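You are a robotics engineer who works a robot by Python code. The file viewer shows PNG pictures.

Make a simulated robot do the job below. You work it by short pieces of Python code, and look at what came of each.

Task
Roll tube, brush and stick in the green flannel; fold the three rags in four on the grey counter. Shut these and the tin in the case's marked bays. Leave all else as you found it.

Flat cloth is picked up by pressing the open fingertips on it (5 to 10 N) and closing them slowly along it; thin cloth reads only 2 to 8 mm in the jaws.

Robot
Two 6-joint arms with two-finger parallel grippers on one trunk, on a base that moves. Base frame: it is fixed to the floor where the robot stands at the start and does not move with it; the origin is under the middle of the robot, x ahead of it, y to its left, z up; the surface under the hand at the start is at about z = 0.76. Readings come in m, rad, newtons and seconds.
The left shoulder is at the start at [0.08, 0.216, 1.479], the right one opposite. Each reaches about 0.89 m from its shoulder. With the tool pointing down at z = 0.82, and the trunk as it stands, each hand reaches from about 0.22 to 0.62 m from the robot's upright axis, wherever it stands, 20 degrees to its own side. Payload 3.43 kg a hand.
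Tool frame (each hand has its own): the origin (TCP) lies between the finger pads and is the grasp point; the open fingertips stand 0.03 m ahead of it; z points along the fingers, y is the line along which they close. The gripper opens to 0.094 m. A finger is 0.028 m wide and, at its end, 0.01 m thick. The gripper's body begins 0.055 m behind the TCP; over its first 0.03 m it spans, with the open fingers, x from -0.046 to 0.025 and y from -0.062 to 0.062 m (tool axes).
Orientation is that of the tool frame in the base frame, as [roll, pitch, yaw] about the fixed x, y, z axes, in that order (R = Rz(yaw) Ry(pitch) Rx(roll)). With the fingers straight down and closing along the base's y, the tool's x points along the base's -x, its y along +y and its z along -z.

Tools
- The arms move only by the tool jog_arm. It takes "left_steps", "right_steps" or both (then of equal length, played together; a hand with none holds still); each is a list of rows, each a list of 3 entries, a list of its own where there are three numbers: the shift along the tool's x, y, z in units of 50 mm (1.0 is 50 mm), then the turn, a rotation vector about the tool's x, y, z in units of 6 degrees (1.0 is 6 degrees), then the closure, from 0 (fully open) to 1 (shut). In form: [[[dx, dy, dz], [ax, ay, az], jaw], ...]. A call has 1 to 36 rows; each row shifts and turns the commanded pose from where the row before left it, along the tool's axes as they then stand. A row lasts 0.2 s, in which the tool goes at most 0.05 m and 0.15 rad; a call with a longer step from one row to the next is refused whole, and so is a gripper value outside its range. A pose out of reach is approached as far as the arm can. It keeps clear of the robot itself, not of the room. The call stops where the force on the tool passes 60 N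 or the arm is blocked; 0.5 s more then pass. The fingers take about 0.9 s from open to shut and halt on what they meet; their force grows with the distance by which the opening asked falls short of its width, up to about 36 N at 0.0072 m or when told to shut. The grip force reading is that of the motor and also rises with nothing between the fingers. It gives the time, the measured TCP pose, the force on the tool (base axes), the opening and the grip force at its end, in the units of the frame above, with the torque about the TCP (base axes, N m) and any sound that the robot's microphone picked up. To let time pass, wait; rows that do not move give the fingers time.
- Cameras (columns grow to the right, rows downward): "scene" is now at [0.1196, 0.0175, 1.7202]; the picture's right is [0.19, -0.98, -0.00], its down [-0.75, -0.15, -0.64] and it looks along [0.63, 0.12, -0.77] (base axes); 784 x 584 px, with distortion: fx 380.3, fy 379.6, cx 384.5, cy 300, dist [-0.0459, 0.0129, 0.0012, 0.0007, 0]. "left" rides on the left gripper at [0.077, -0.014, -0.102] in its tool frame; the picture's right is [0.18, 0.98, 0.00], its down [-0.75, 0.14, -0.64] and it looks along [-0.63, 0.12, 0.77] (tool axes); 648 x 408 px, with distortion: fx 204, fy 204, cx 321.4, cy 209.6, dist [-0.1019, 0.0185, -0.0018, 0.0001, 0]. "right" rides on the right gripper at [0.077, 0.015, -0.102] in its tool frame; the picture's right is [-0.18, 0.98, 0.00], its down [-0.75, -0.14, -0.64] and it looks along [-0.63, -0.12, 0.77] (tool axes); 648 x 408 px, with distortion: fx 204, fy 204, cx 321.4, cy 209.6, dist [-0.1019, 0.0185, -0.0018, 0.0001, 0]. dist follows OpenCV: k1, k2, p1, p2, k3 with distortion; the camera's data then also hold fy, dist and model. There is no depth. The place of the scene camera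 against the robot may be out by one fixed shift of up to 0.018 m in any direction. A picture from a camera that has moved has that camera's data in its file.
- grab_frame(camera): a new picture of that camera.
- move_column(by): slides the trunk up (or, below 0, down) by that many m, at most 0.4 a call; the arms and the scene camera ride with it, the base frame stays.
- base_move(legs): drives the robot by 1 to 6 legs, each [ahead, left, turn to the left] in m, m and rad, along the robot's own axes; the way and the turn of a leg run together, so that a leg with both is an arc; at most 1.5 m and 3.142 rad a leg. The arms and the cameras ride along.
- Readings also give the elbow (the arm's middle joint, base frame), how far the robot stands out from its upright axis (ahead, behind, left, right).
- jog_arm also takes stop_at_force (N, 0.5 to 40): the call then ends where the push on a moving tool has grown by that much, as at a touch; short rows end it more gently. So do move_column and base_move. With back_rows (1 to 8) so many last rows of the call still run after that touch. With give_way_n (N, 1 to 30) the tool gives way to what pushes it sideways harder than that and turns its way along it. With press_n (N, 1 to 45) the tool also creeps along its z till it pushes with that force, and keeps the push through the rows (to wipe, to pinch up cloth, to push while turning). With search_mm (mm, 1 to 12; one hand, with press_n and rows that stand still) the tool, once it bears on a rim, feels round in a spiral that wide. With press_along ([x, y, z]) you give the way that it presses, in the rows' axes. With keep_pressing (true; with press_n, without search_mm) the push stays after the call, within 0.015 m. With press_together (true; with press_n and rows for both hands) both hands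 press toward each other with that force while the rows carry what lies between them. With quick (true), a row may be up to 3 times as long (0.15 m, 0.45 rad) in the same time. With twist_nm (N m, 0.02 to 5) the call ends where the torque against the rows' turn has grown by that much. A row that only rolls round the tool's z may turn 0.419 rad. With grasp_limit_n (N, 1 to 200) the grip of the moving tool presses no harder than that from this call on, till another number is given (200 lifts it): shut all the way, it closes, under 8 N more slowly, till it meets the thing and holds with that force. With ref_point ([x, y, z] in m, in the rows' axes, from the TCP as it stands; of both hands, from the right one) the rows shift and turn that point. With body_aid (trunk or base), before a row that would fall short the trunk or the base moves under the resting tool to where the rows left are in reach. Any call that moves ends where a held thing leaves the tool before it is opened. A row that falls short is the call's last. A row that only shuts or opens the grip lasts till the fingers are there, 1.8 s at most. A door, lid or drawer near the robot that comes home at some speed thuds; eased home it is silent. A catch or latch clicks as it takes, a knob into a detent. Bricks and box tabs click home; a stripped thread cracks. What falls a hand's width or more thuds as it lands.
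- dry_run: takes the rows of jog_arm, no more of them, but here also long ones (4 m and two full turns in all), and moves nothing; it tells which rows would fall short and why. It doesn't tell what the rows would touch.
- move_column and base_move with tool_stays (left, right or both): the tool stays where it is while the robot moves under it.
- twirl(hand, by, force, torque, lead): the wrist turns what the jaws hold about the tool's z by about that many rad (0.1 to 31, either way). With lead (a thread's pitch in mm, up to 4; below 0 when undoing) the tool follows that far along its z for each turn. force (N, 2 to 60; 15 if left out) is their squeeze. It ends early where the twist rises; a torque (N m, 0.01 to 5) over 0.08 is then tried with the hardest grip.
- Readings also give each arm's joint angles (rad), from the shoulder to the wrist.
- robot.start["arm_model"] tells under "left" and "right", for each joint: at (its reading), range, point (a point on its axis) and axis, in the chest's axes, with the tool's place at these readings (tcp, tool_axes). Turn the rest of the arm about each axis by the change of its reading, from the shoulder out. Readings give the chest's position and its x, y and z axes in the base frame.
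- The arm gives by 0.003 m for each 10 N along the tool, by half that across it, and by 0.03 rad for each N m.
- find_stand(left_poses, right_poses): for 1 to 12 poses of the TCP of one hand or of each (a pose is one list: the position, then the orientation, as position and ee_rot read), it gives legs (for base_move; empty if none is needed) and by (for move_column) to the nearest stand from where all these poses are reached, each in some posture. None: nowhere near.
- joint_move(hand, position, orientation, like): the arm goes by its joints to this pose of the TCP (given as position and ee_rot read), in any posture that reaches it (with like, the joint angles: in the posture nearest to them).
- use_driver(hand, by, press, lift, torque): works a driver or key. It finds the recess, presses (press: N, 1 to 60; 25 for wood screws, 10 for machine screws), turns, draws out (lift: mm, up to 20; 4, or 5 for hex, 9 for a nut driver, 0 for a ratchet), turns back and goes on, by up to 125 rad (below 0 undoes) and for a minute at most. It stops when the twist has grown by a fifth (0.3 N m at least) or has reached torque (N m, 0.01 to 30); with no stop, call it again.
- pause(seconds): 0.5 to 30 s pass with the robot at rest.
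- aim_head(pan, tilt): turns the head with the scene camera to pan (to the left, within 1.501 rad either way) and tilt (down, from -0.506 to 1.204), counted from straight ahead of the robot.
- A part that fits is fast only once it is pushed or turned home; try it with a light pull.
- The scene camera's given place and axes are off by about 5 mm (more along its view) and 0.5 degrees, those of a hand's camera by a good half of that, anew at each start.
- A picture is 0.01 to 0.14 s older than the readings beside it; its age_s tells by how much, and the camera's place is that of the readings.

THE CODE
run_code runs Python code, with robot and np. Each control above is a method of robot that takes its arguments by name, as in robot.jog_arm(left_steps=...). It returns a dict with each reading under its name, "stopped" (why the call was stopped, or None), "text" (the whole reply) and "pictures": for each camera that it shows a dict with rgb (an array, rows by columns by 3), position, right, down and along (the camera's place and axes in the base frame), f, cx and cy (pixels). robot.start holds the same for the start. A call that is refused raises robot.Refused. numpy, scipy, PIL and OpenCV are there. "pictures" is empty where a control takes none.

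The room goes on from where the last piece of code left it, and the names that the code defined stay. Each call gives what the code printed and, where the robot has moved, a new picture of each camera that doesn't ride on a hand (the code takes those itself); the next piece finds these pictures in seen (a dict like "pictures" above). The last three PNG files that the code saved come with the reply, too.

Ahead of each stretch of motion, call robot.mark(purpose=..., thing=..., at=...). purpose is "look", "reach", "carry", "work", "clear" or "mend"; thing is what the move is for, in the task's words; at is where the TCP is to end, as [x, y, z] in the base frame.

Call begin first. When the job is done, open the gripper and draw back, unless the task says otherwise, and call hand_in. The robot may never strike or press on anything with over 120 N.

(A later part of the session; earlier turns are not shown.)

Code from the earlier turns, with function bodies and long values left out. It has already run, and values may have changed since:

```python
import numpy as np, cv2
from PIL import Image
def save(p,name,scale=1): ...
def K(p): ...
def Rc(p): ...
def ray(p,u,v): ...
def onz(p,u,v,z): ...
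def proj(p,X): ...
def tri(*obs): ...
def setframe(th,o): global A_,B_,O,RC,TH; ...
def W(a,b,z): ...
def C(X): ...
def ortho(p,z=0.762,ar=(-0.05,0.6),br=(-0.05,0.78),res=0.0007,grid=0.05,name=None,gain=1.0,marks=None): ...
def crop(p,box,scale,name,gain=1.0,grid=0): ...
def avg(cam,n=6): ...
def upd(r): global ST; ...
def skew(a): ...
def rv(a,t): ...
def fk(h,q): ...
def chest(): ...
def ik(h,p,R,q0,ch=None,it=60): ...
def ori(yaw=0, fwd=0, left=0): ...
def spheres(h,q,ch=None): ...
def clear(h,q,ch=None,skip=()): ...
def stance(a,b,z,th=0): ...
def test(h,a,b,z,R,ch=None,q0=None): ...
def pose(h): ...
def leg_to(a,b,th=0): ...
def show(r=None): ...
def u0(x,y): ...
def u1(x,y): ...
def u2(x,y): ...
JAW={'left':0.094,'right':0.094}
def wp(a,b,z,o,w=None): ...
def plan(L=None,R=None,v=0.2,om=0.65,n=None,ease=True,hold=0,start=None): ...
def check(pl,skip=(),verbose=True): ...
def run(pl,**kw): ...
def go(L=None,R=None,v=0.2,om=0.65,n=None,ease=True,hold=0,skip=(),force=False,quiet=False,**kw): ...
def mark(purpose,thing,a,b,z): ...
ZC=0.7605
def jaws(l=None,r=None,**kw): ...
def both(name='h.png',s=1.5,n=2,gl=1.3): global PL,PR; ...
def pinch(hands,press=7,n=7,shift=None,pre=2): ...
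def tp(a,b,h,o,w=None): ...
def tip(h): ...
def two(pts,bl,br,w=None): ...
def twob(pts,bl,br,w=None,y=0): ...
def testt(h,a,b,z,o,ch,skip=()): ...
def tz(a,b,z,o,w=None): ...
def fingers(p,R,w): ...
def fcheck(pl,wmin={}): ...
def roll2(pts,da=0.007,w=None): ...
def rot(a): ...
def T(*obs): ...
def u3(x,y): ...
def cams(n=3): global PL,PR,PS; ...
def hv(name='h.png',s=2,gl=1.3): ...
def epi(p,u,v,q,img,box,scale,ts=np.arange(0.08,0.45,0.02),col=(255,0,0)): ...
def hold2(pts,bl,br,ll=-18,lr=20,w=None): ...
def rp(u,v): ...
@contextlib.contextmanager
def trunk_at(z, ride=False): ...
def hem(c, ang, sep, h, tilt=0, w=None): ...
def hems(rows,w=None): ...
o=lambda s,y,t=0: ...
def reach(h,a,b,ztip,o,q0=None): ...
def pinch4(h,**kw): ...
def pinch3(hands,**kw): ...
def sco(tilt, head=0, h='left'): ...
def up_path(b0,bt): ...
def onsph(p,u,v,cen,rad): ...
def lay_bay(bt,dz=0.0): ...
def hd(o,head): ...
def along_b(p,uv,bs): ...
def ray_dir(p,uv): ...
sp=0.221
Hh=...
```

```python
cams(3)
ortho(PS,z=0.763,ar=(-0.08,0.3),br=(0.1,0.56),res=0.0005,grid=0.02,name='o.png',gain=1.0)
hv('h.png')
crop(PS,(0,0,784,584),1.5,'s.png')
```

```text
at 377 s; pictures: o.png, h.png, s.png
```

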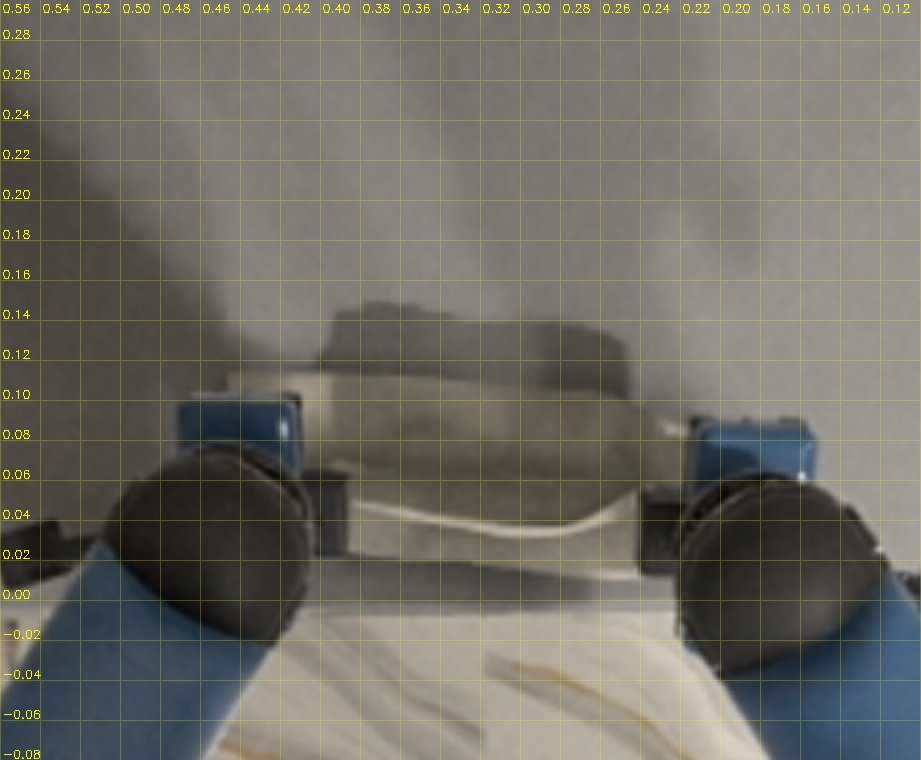

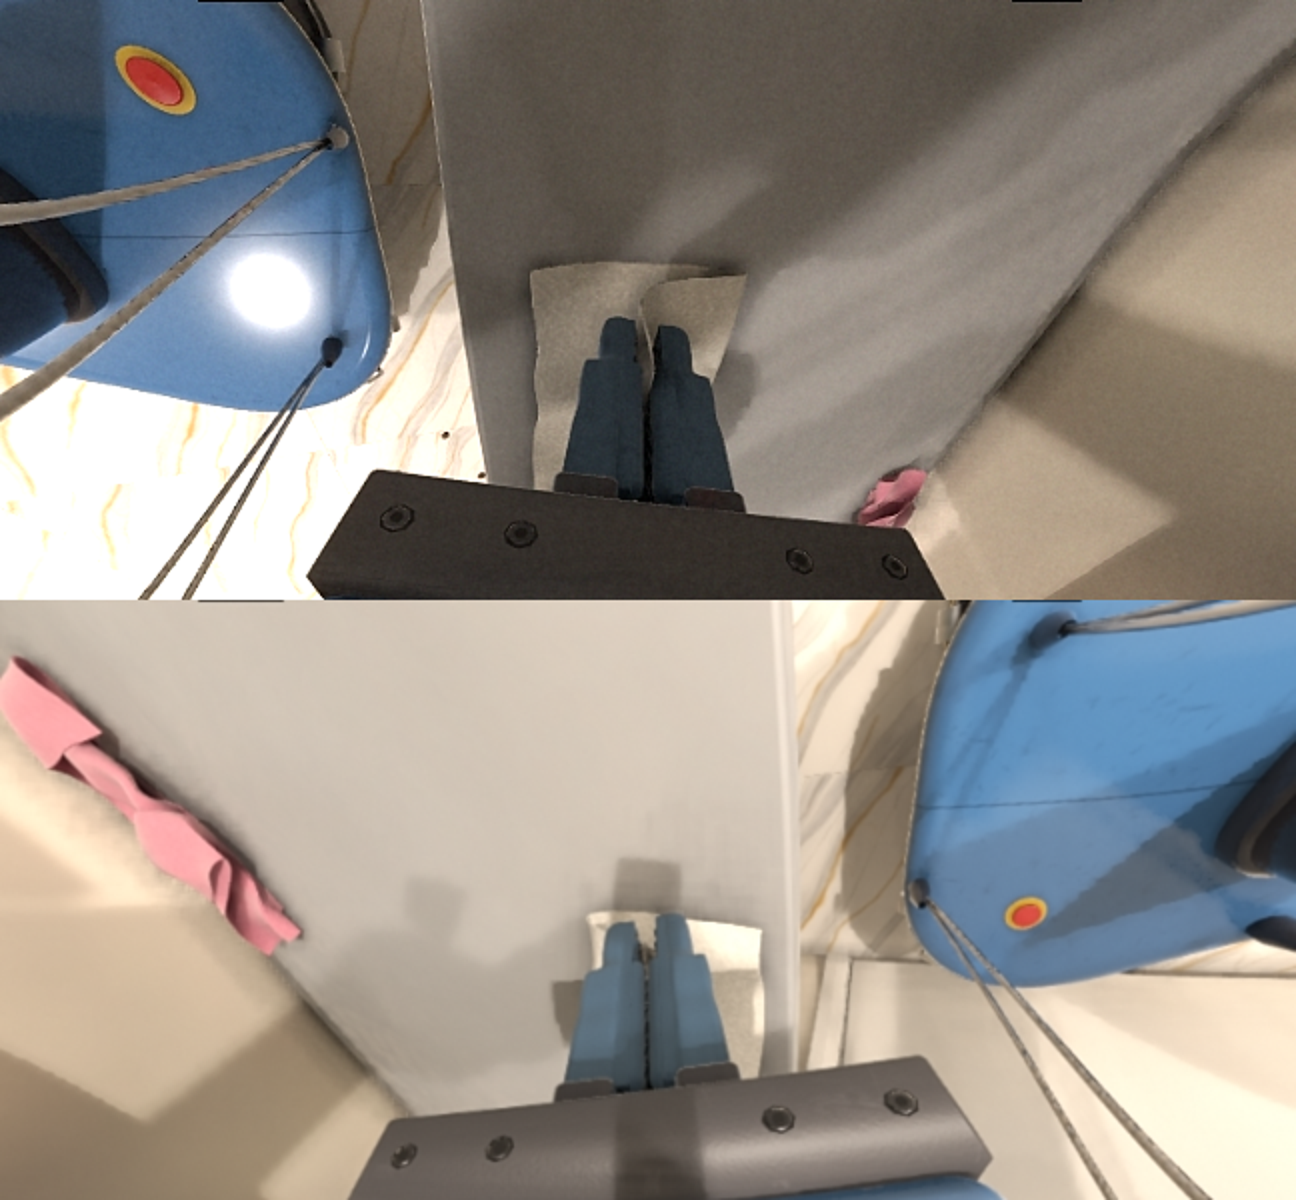

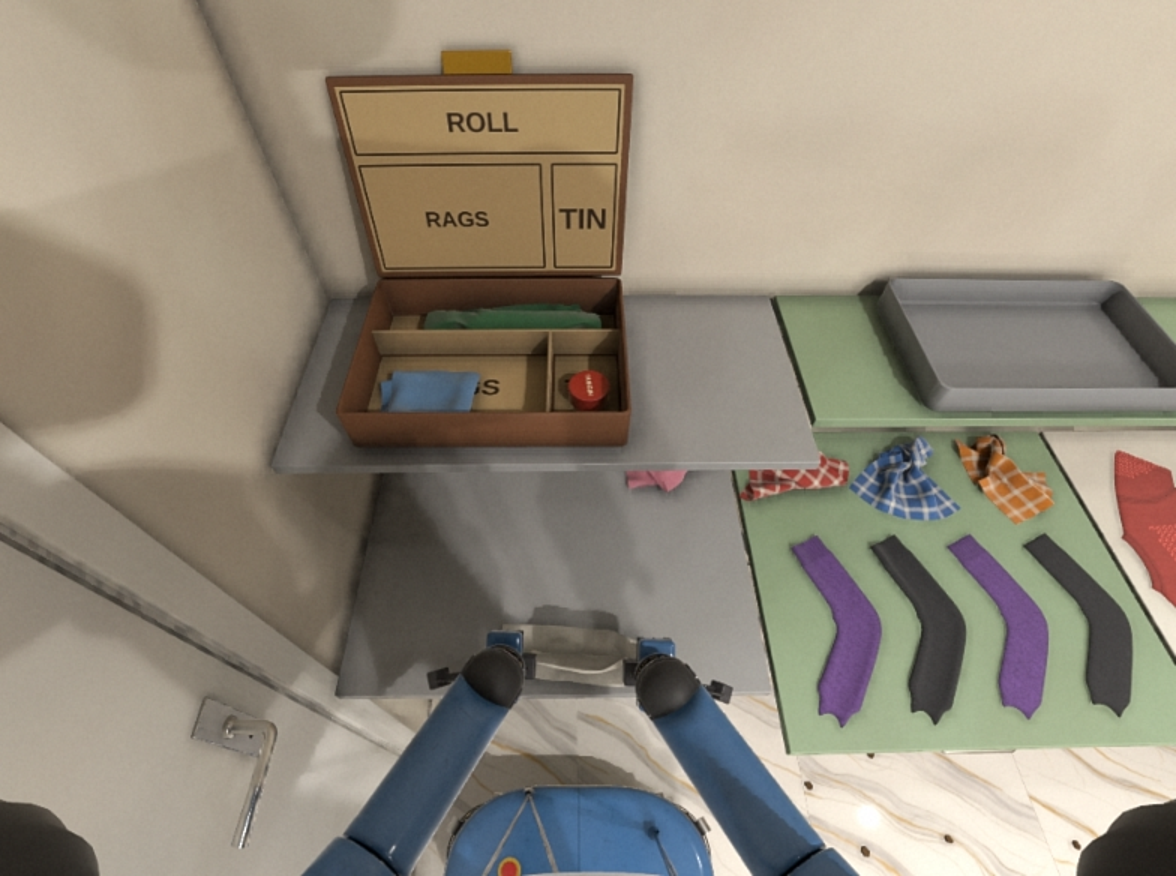

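```python
a=crop(PL,(250,115,400,260),6,None,gain=1.7,grid=20)
b=crop(PR,(260,115,410,260),6,None,gain=1.0,grid=20)
Image.fromarray(np.hstack([a,b])).save('z.png')
print(tip('left'),tip('right'))
```

```text
[0.0602 0.4255 0.0282] [0.0494 0.2099 0.0283]
at 377 s; pictures: z.png
```

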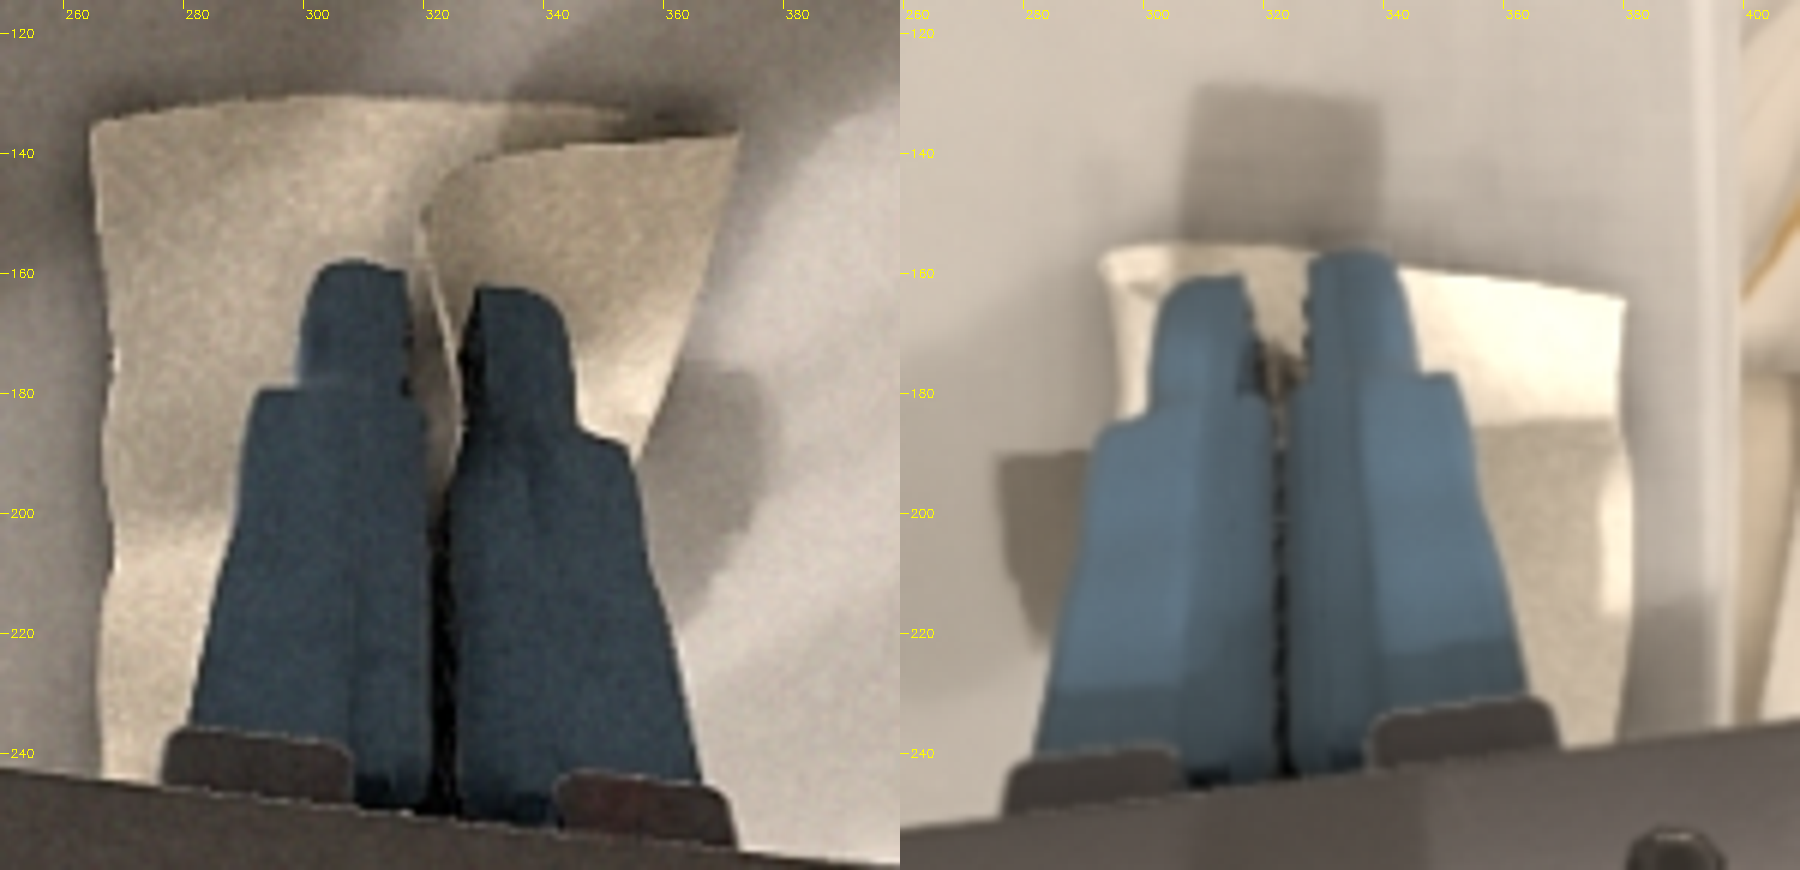

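```python
mark('clear','white rag',0.03,0.44,0.88)
L=[tp(0.058,0.4255,0.029,(-92,24,0),0.03),tp(0.036,0.428,0.055,(-92,24,0),0.04),tp(0.03,0.45,0.10,(-85,15,0),0.047)]
R=[tp(0.048,0.210,0.029,(88,24,0),0.03),tp(0.028,0.205,0.055,(88,24,0),0.04),tp(0.03,0.185,0.10,(80,15,0),0.047)]
jaws(l=0.028,r=0.028)
go(L=L[1:],R=R[1:],v=0.12)
cams(3)
ortho(PS,z=0.763,ar=(-0.08,0.3),br=(0.1,0.56),res=0.0005,grid=0.02,name='o.png',gain=1.0)
hv('h.png')
```

```text
left rows 5 ikerr 0.0000@3 clear (0.083, 'upper-lwall', 2) dq 0.14 qend [-0.36 -0.33  1.82 -0.1  -1.25 -1.1 ]
right rows 5 ikerr 0.0000@3 clear (0.09, 'body-counter', 0) dq 0.14 qend [-0.37 -0.33  1.82 -0.1  -1.25 -1.01]
arm-arm (0.12, 'body', 'body', 0)
t=379.4 stopped=None
 left C=[0.0214 0.4502 0.8891] w=0.0467 gf=0.0 F=[ 1.4 -0.6  0.6]
 right C=[0.0216 0.1852 0.8902] w=0.0468 gf=0.0 F=[ 1.2 -1.6 -1.7]
 chest [-0.328  0.316  1.503]
 left joints allow a turn about the tool's z of: [1.92, -4.014]
 right joints allow a turn about the tool's z of: [4.014, -1.92]
at 379 s; pictures: scene, o.png, h.png
```

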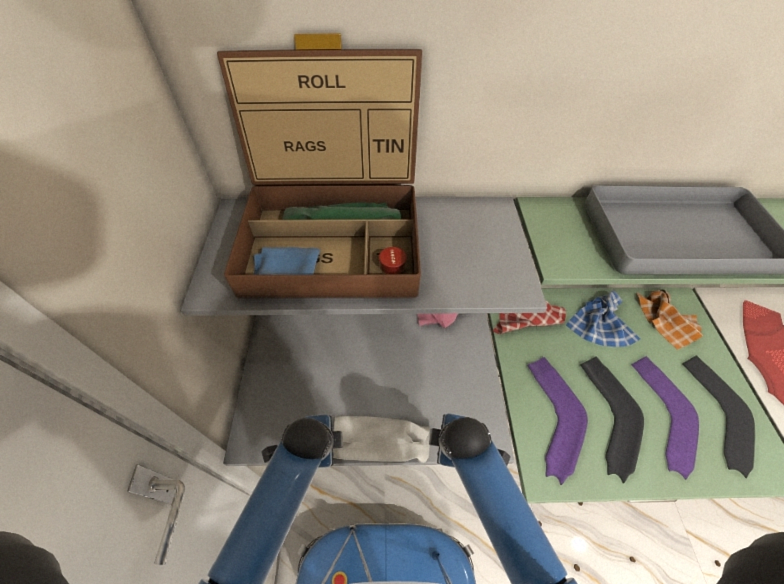

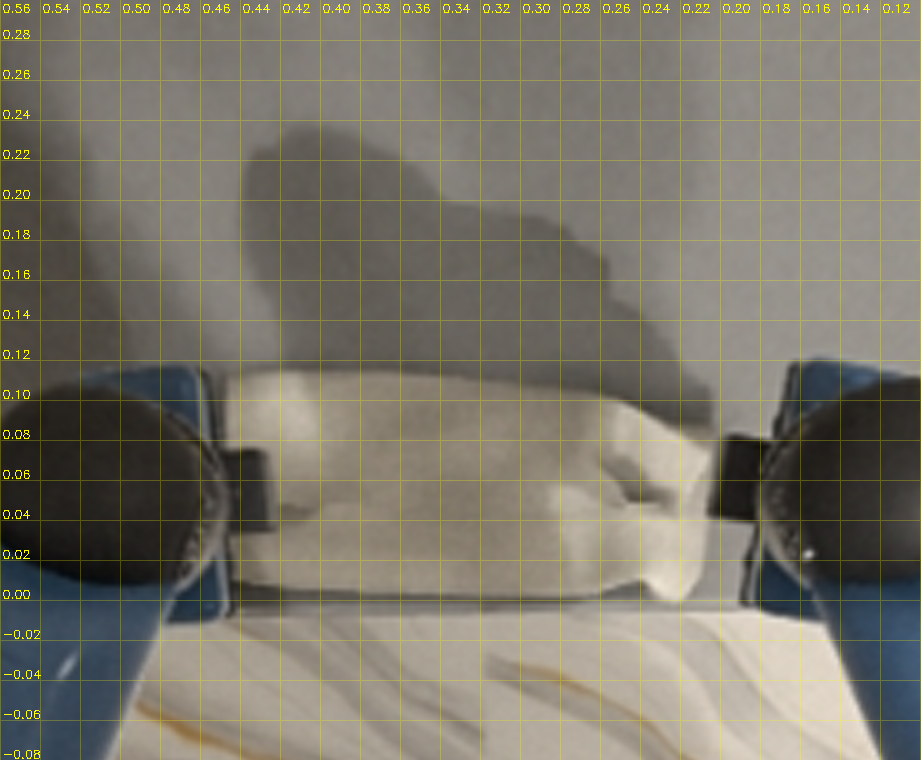

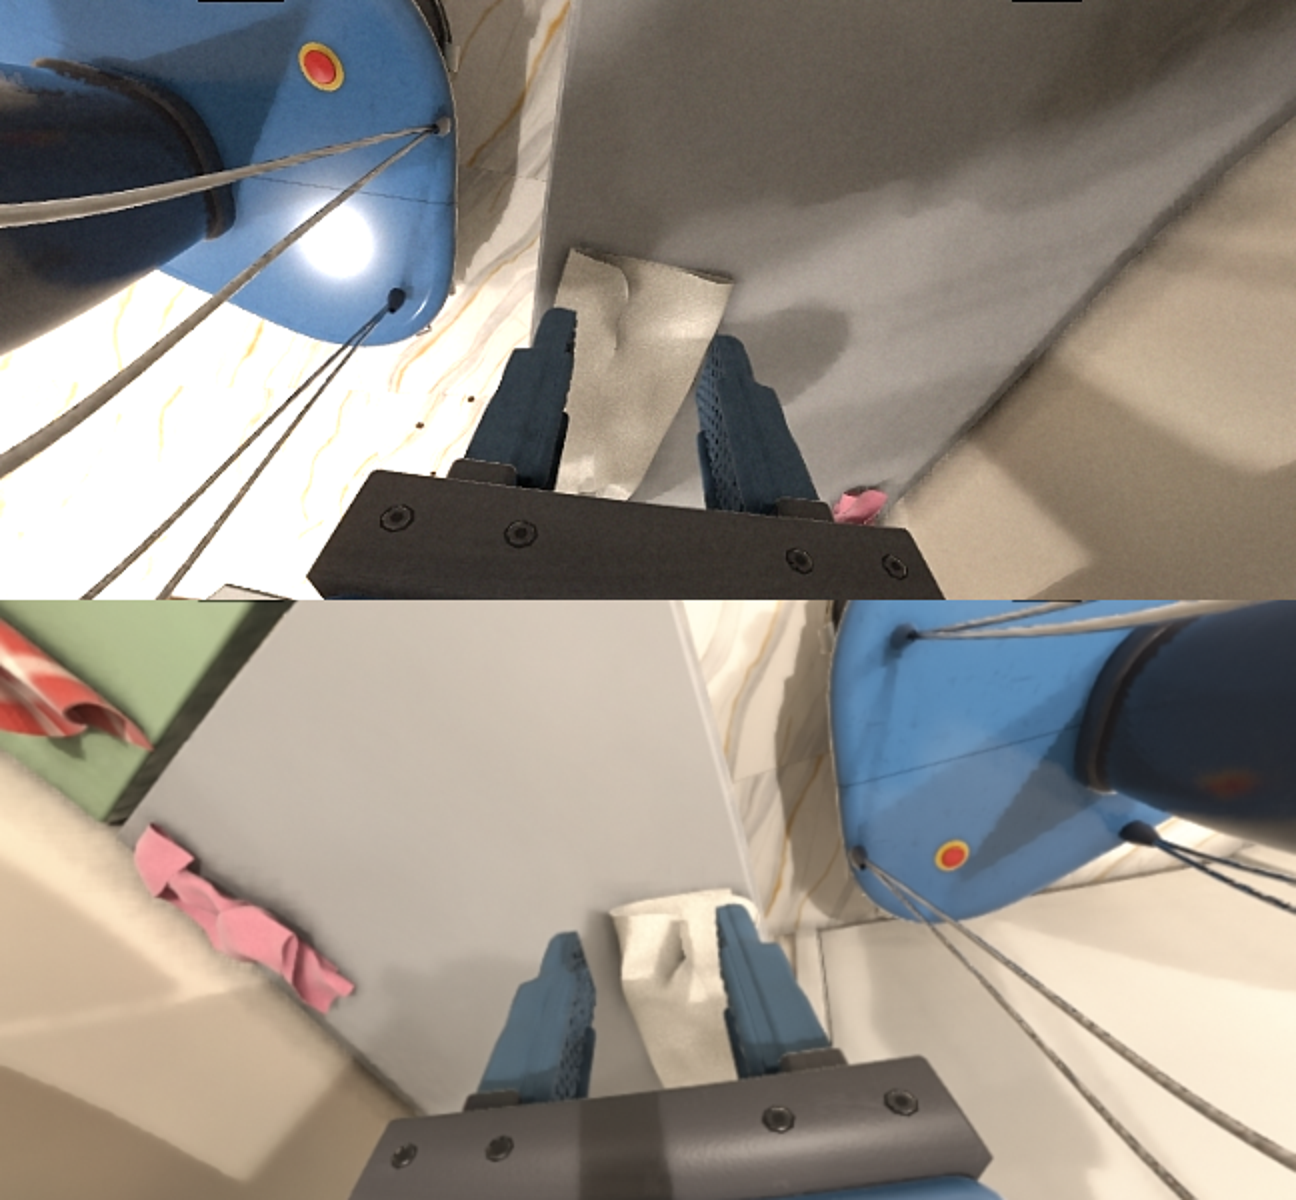

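```python
a=crop(PL,(260,110,380,260),6,None,gain=1.7,grid=20)
b=crop(PR,(285,115,405,265),6,None,gain=0.85,grid=20)
Image.fromarray(np.hstack([a,b])).save('z.png')
a=ortho(PL,z=0.763,ar=(-0.03,0.15),br=(0.17,0.49),res=0.0003,grid=0.02,gain=1.6)
b=ortho(PR,z=0.763,ar=(-0.03,0.15),br=(0.17,0.49),res=0.0003,grid=0.02,gain=0.85)
Image.fromarray(np.vstack([a,b])).save('o.png')
PS=avg('scene',8)
crop(PS,(320,400,460,480),9,'s.png',gain=1.2)
```

```text
at 379 s; pictures: z.png, o.png, s.png
```

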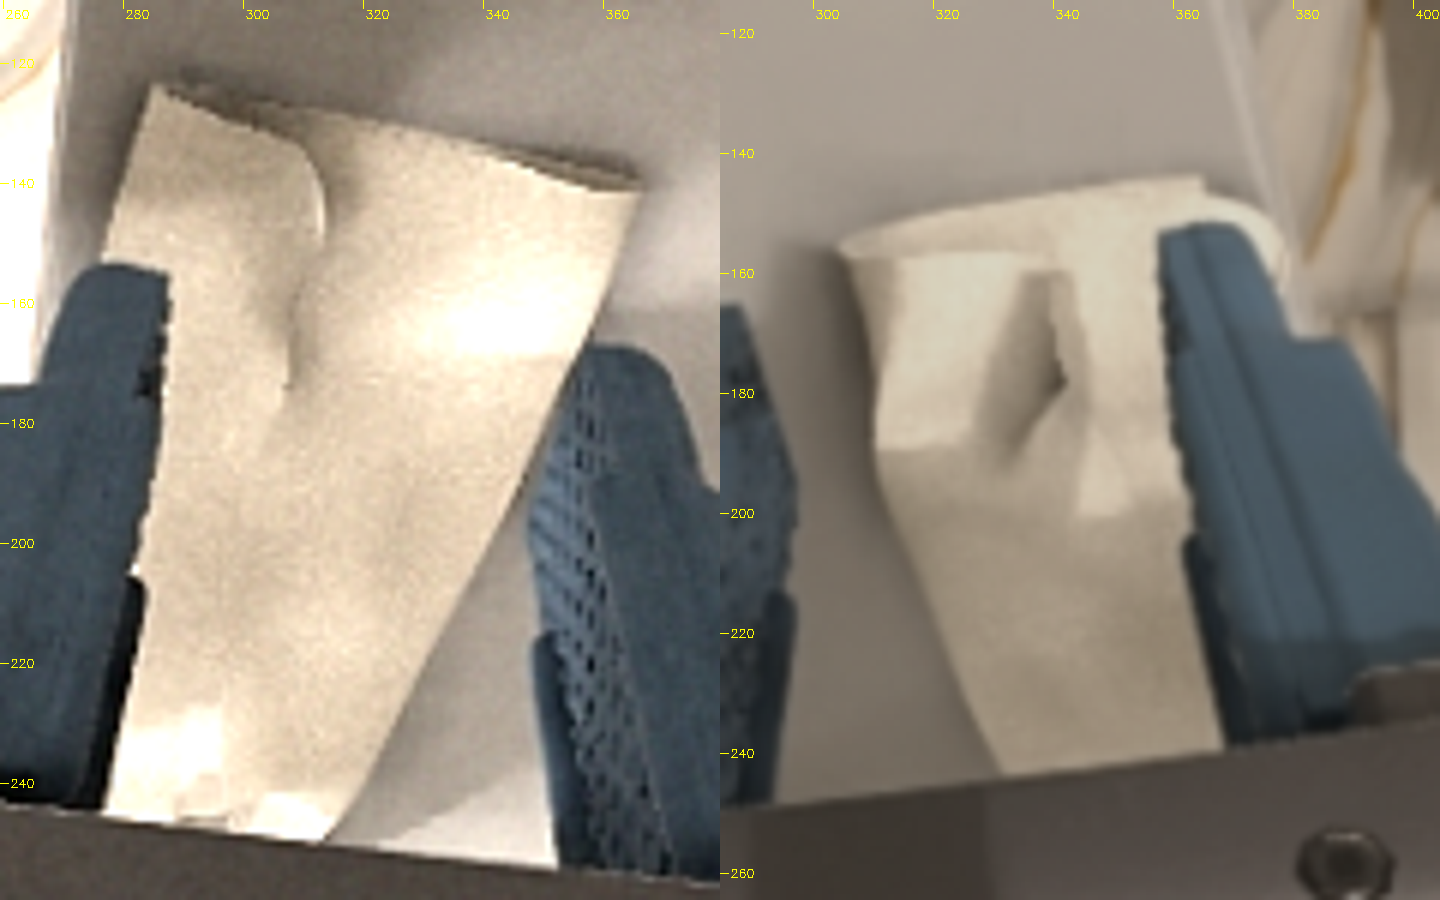

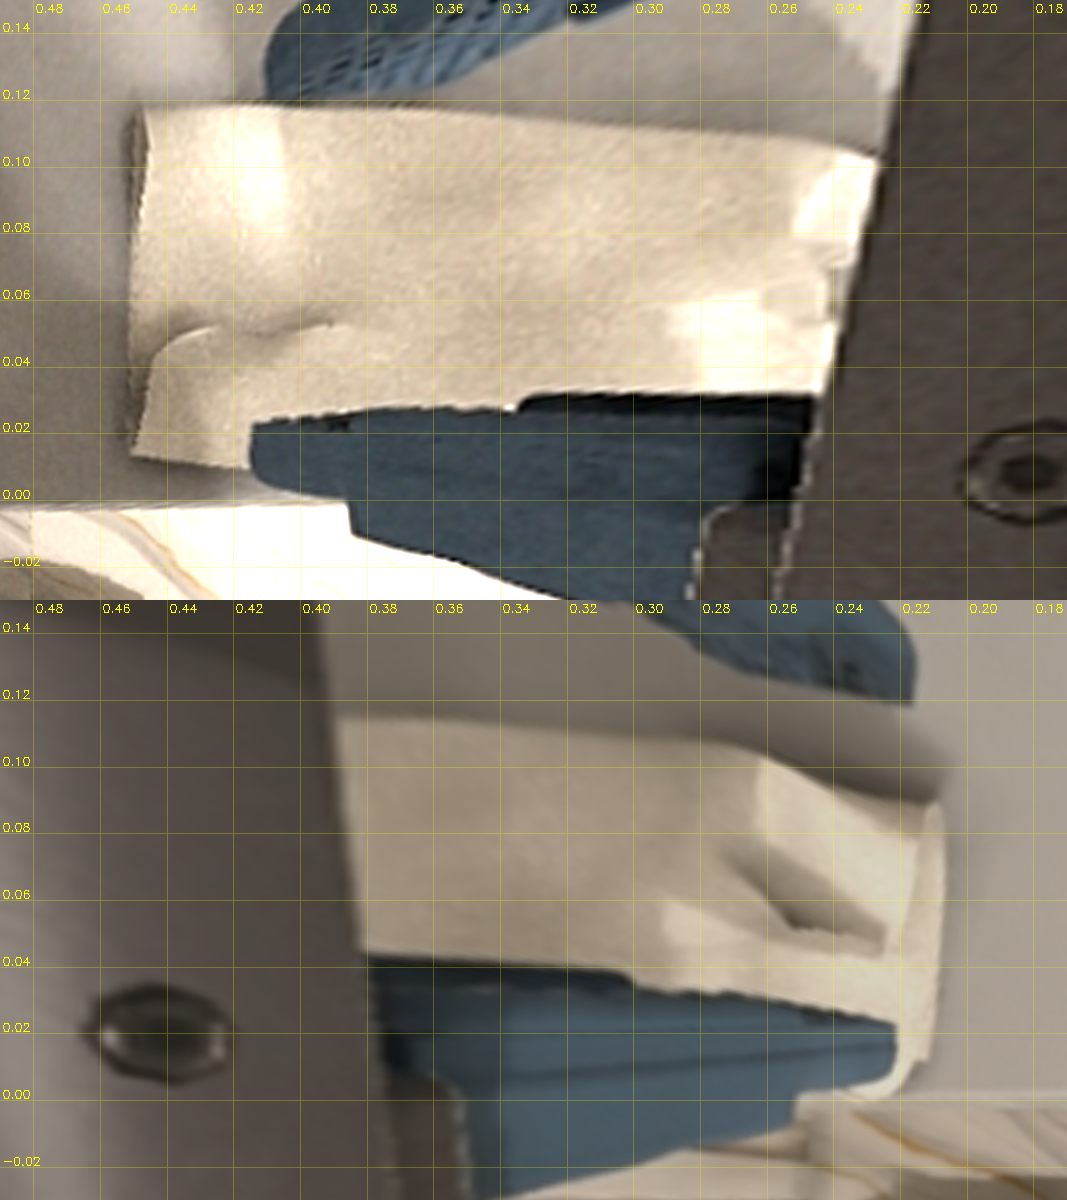

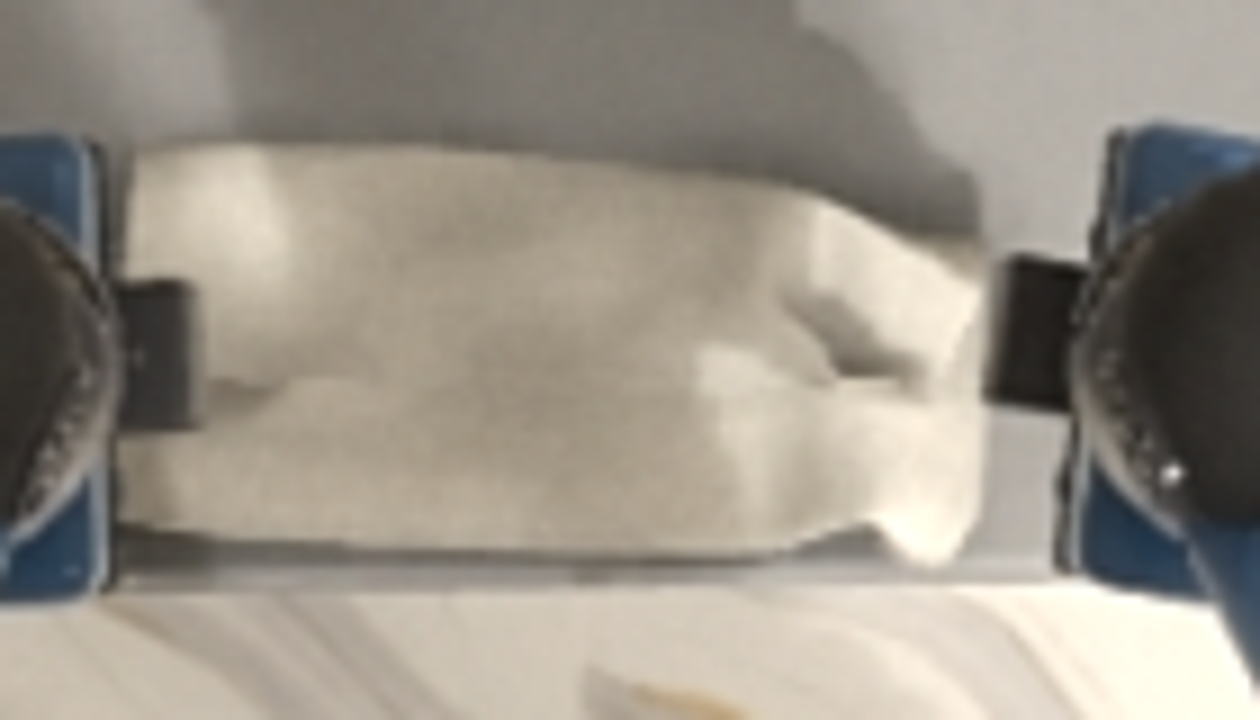

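```python
mark('reach','white rag',0.069,0.4285,ZC+0.0325)
go(L=[tp(0.05,0.44,0.075,(-40,7,-1),0.047),tp(0.069,0.4285,0.025,(0,0,-2),0.047),tp(0.069,0.4285,0.0035,(0,0,-2),0.047)],v=0.15,om=0.7)
cams(2)
a=crop(PL,(240,110,420,260),6,'z.png',gain=1.6,grid=20)
print(tip('left'))
```

```text
left rows 13 ikerr 0.0000@12 clear (0.086, 'body-counter', 13) dq 0.13 qend [-0.29  0.03  1.2   0.04 -1.21  0.28]
arm-arm (0.136, 'body', 'body', 7)
t=382.5 stopped=None
 left C=[0.0697 0.4298 0.7943] w=0.0467 gf=0.0 F=[-0.4 -0.3  3. ]
 right C=[0.0222 0.1854 0.8898] w=0.0468 gf=0.1 F=[ 0.5  0.3 -1.6]
 chest [-0.327  0.316  1.503]
 left joints allow a turn about the tool's z of: [3.142, -2.618]
[0.0698 0.4288 0.0038]
at 382 s; pictures: scene, z.png
```

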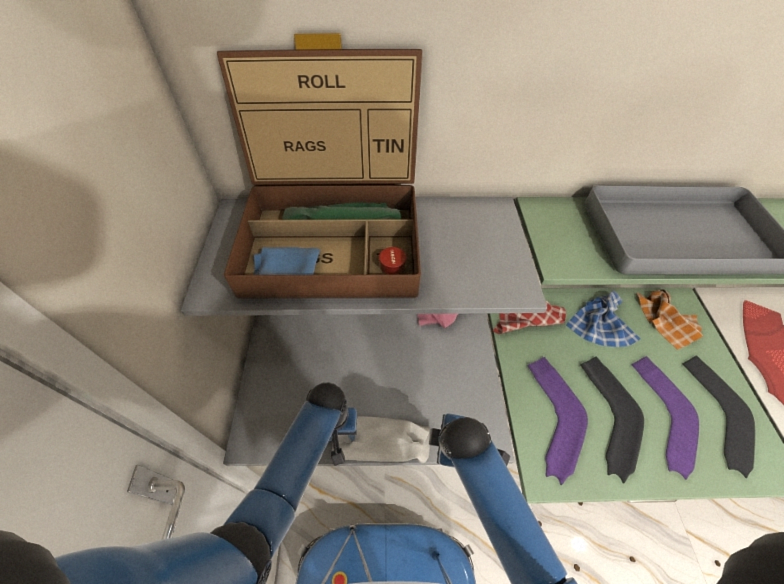

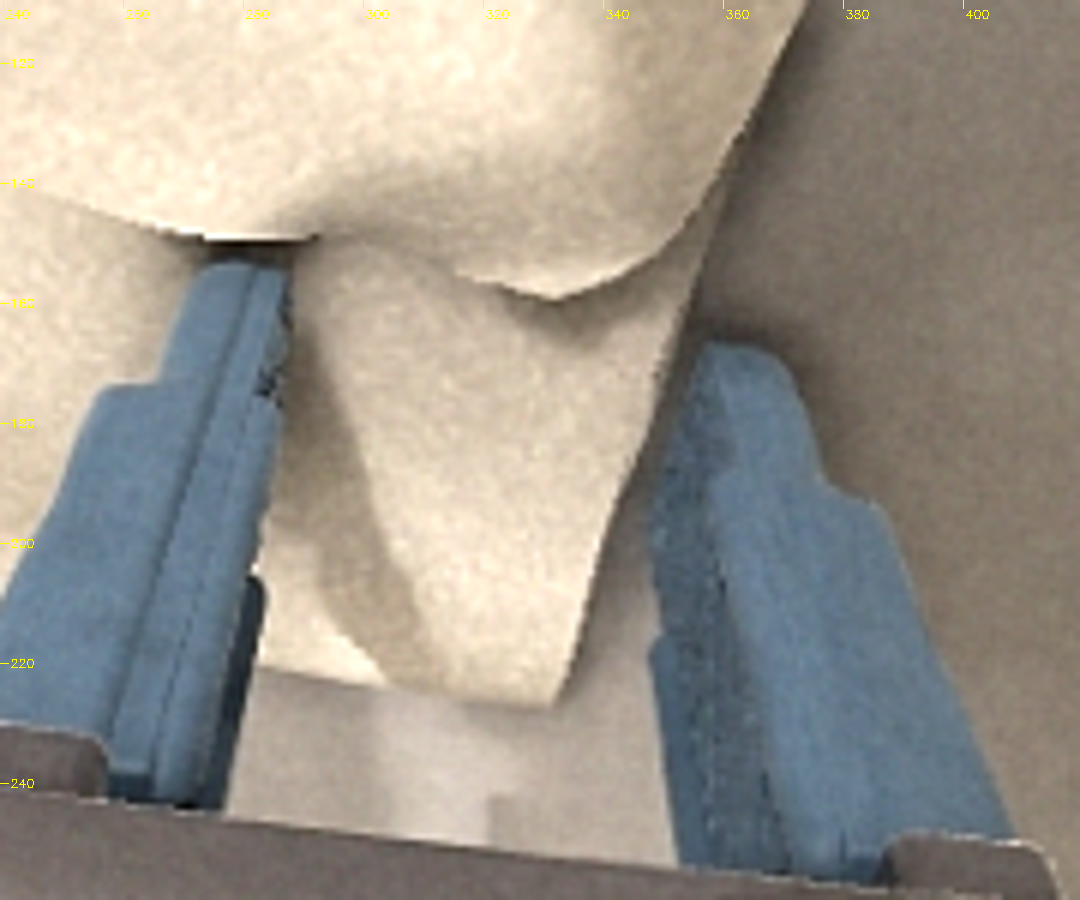

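```python
mark('work','white rag',0.069,0.407,ZC+0.031)
r=pinch4('left',press=7,n=5,wend=0.016,dy=-0.5)
cams(2)
a=crop(PL,(240,90,420,260),6,'z.png',gain=1.5,grid=20)
print(tip('left'))
```

```text
t=384.2 stopped=None
 left C=[0.0691 0.4088 0.7921] w=0.0020 gf=35.9 F=[1.3 4.6 5.6]
 right C=[0.022  0.1855 0.8898] w=0.0468 gf=0.1 F=[ 0.6  0.4 -1.6]
 chest [-0.328  0.316  1.504]
 left joints allow a turn about the tool's z of: [3.316, -2.618]
[0.0692 0.408  0.0016]
at 384 s; pictures: scene, z.png
```

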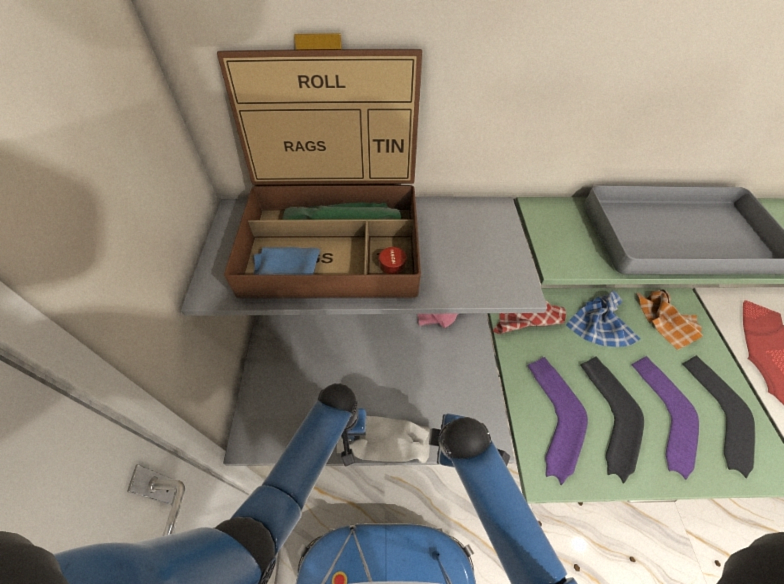

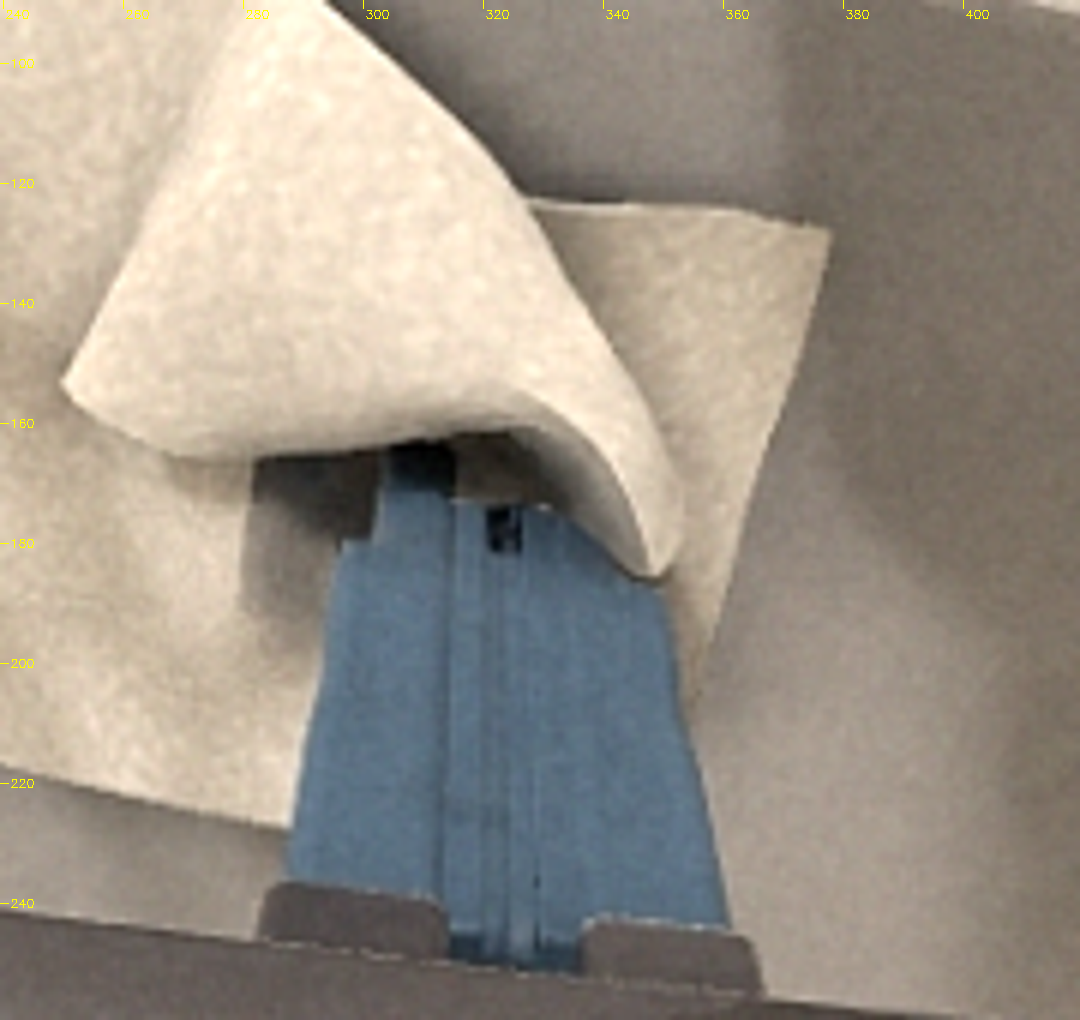

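```python
mark('mend','white rag',0.069,0.431,ZC+0.032)
z=[0,0,0]; rows=[]; wp_=0.002; n=5
for i in range(n):
    w=0.002+(0.05-0.002)*(i+1)/n
    rows.append([[0,0.5*(w-wp_)/0.05,0],z,1-w/0.094]); wp_=w
rows.append([z,z,1-0.05/0.094])
r=robot.jog_arm(left_steps=rows,press_n=5); upd(r); show(r); JAW['left']=0.05
print(r['text'][:1500])
cams(2)
a=crop(PL,(240,70,420,260),5,'z.png',gain=1.5,grid=20)
print(tip('left'))
```

```text
t=385.6 stopped=None
 left C=[0.0697 0.4308 0.7924] w=0.0497 gf=0.2 F=[ 0.4 -2.2  7.1]
 right C=[0.0216 0.1849 0.8897] w=0.0468 gf=0.0 F=[-0.1  0.7 -1.6]
 chest [-0.328  0.316  1.503]
 left joints allow a turn about the tool's z of: [3.142, -2.618]
clock: 385.6
left_position: [0.6477, 0.1188, 0.7924]
left_ee_rot: [-3.114, 0.007, 2.566]
left_ft_force: [-0.9, -2.1, 7.1]
left_ft_torque: [0.29, -0.14, 0.34]
left_gripper_width: 0.0497
left_grip_force: 0.2
left_joint angles: [-0.295, 0.024, 0.0, 1.192, 0.026, -1.203, 0.288]
left_elbow: [0.467, 0.343, 1.142]
right_position: [0.4726, -0.0603, 0.8897]
right_ee_rot: [-2.885, 0.044, -2.325]
right_ft_force: [0.3, 0.7, -1.6]
right_ft_torque: [0.08, -0.04, -0.04]
right_gripper_width: 0.0468
right_grip_force: 0.0
right_joint angles: [-0.37, -0.328, 0.0, 1.824, -0.099, -1.257, -1.002]
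right_elbow: [0.122, 0.034, 1.148]
left joints allow a turn about the tool's z of: [3.142, -2.618]
trunk travel left (down, up): [-0.835, 0.005]
robot x, y, heading: [0.2553, 0.2415, -0.581]
stands out: [0.44, 0.4, 0.32, 0.37]
chest position: [0.2523, 0.2413, 1.5034]
chest axes: [[0.8371, -0.547, 0.0003], [0.547, 0.8371, 0.0002], [-0.0004, 0.0, 1.0]]
head pan, tilt: [-0.002, 0.951]
[0.0699 0.4299 0.0019]
at 386 s; pictures: scene, z.png
```

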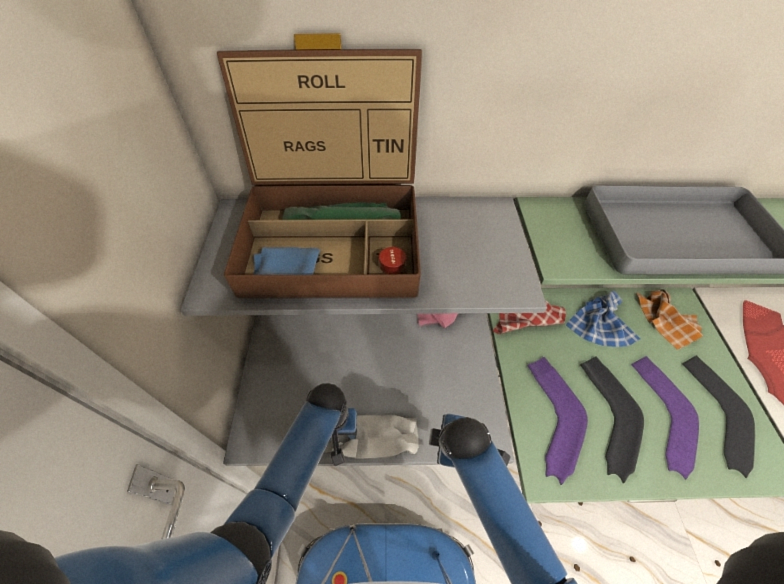

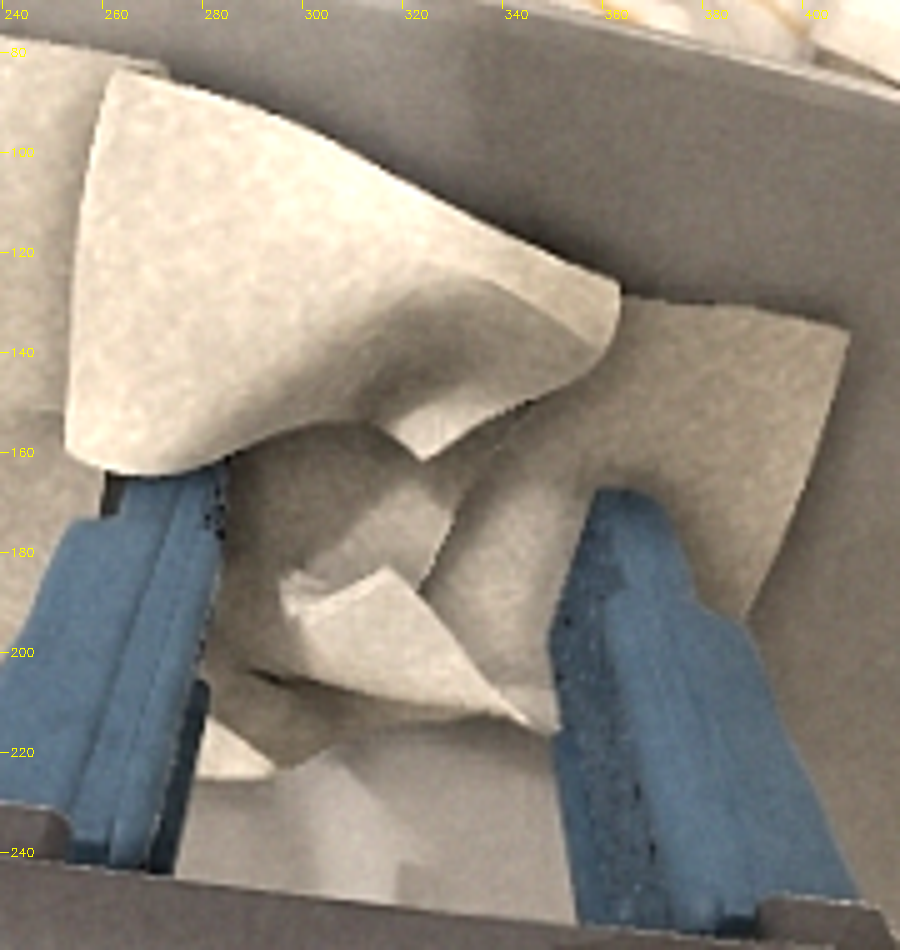

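```python
go(L=[tp(0.070,0.431,0.03,(0,0,-2)),tp(0.075,0.46,0.085,(0,0,-2))],v=0.12)
cams(3)
a=ortho(PL,z=0.763,ar=(-0.03,0.15),br=(0.21,0.53),res=0.0003,grid=0.02,gain=1.5)
b=ortho(PS,z=0.763,ar=(-0.03,0.15),br=(0.21,0.53),res=0.0003,grid=0.02,gain=1.2)
Image.fromarray(np.vstack([a,b])).save('o.png')
hv('h.png')
```

```text
left rows 5 ikerr 0.0000@2 clear (0.08, 'fore-shelf', 5) dq 0.11 qend [-0.2  -0.06  1.56  0.03 -1.49  0.19]
arm-arm (0.15, 'body', 'body', 2)
t=387.0 stopped=None
 left C=[0.0753 0.4639 0.8728] w=0.0500 gf=0.0 F=[ 1.4  0.8 -1. ]
 right C=[0.0219 0.1852 0.8897] w=0.0468 gf=0.1 F=[-2.1  0.9 -0.4]
 chest [-0.328  0.317  1.503]
 left joints allow a turn about the tool's z of: [3.142, -2.793]
at 387 s; pictures: scene, o.png, h.png
```

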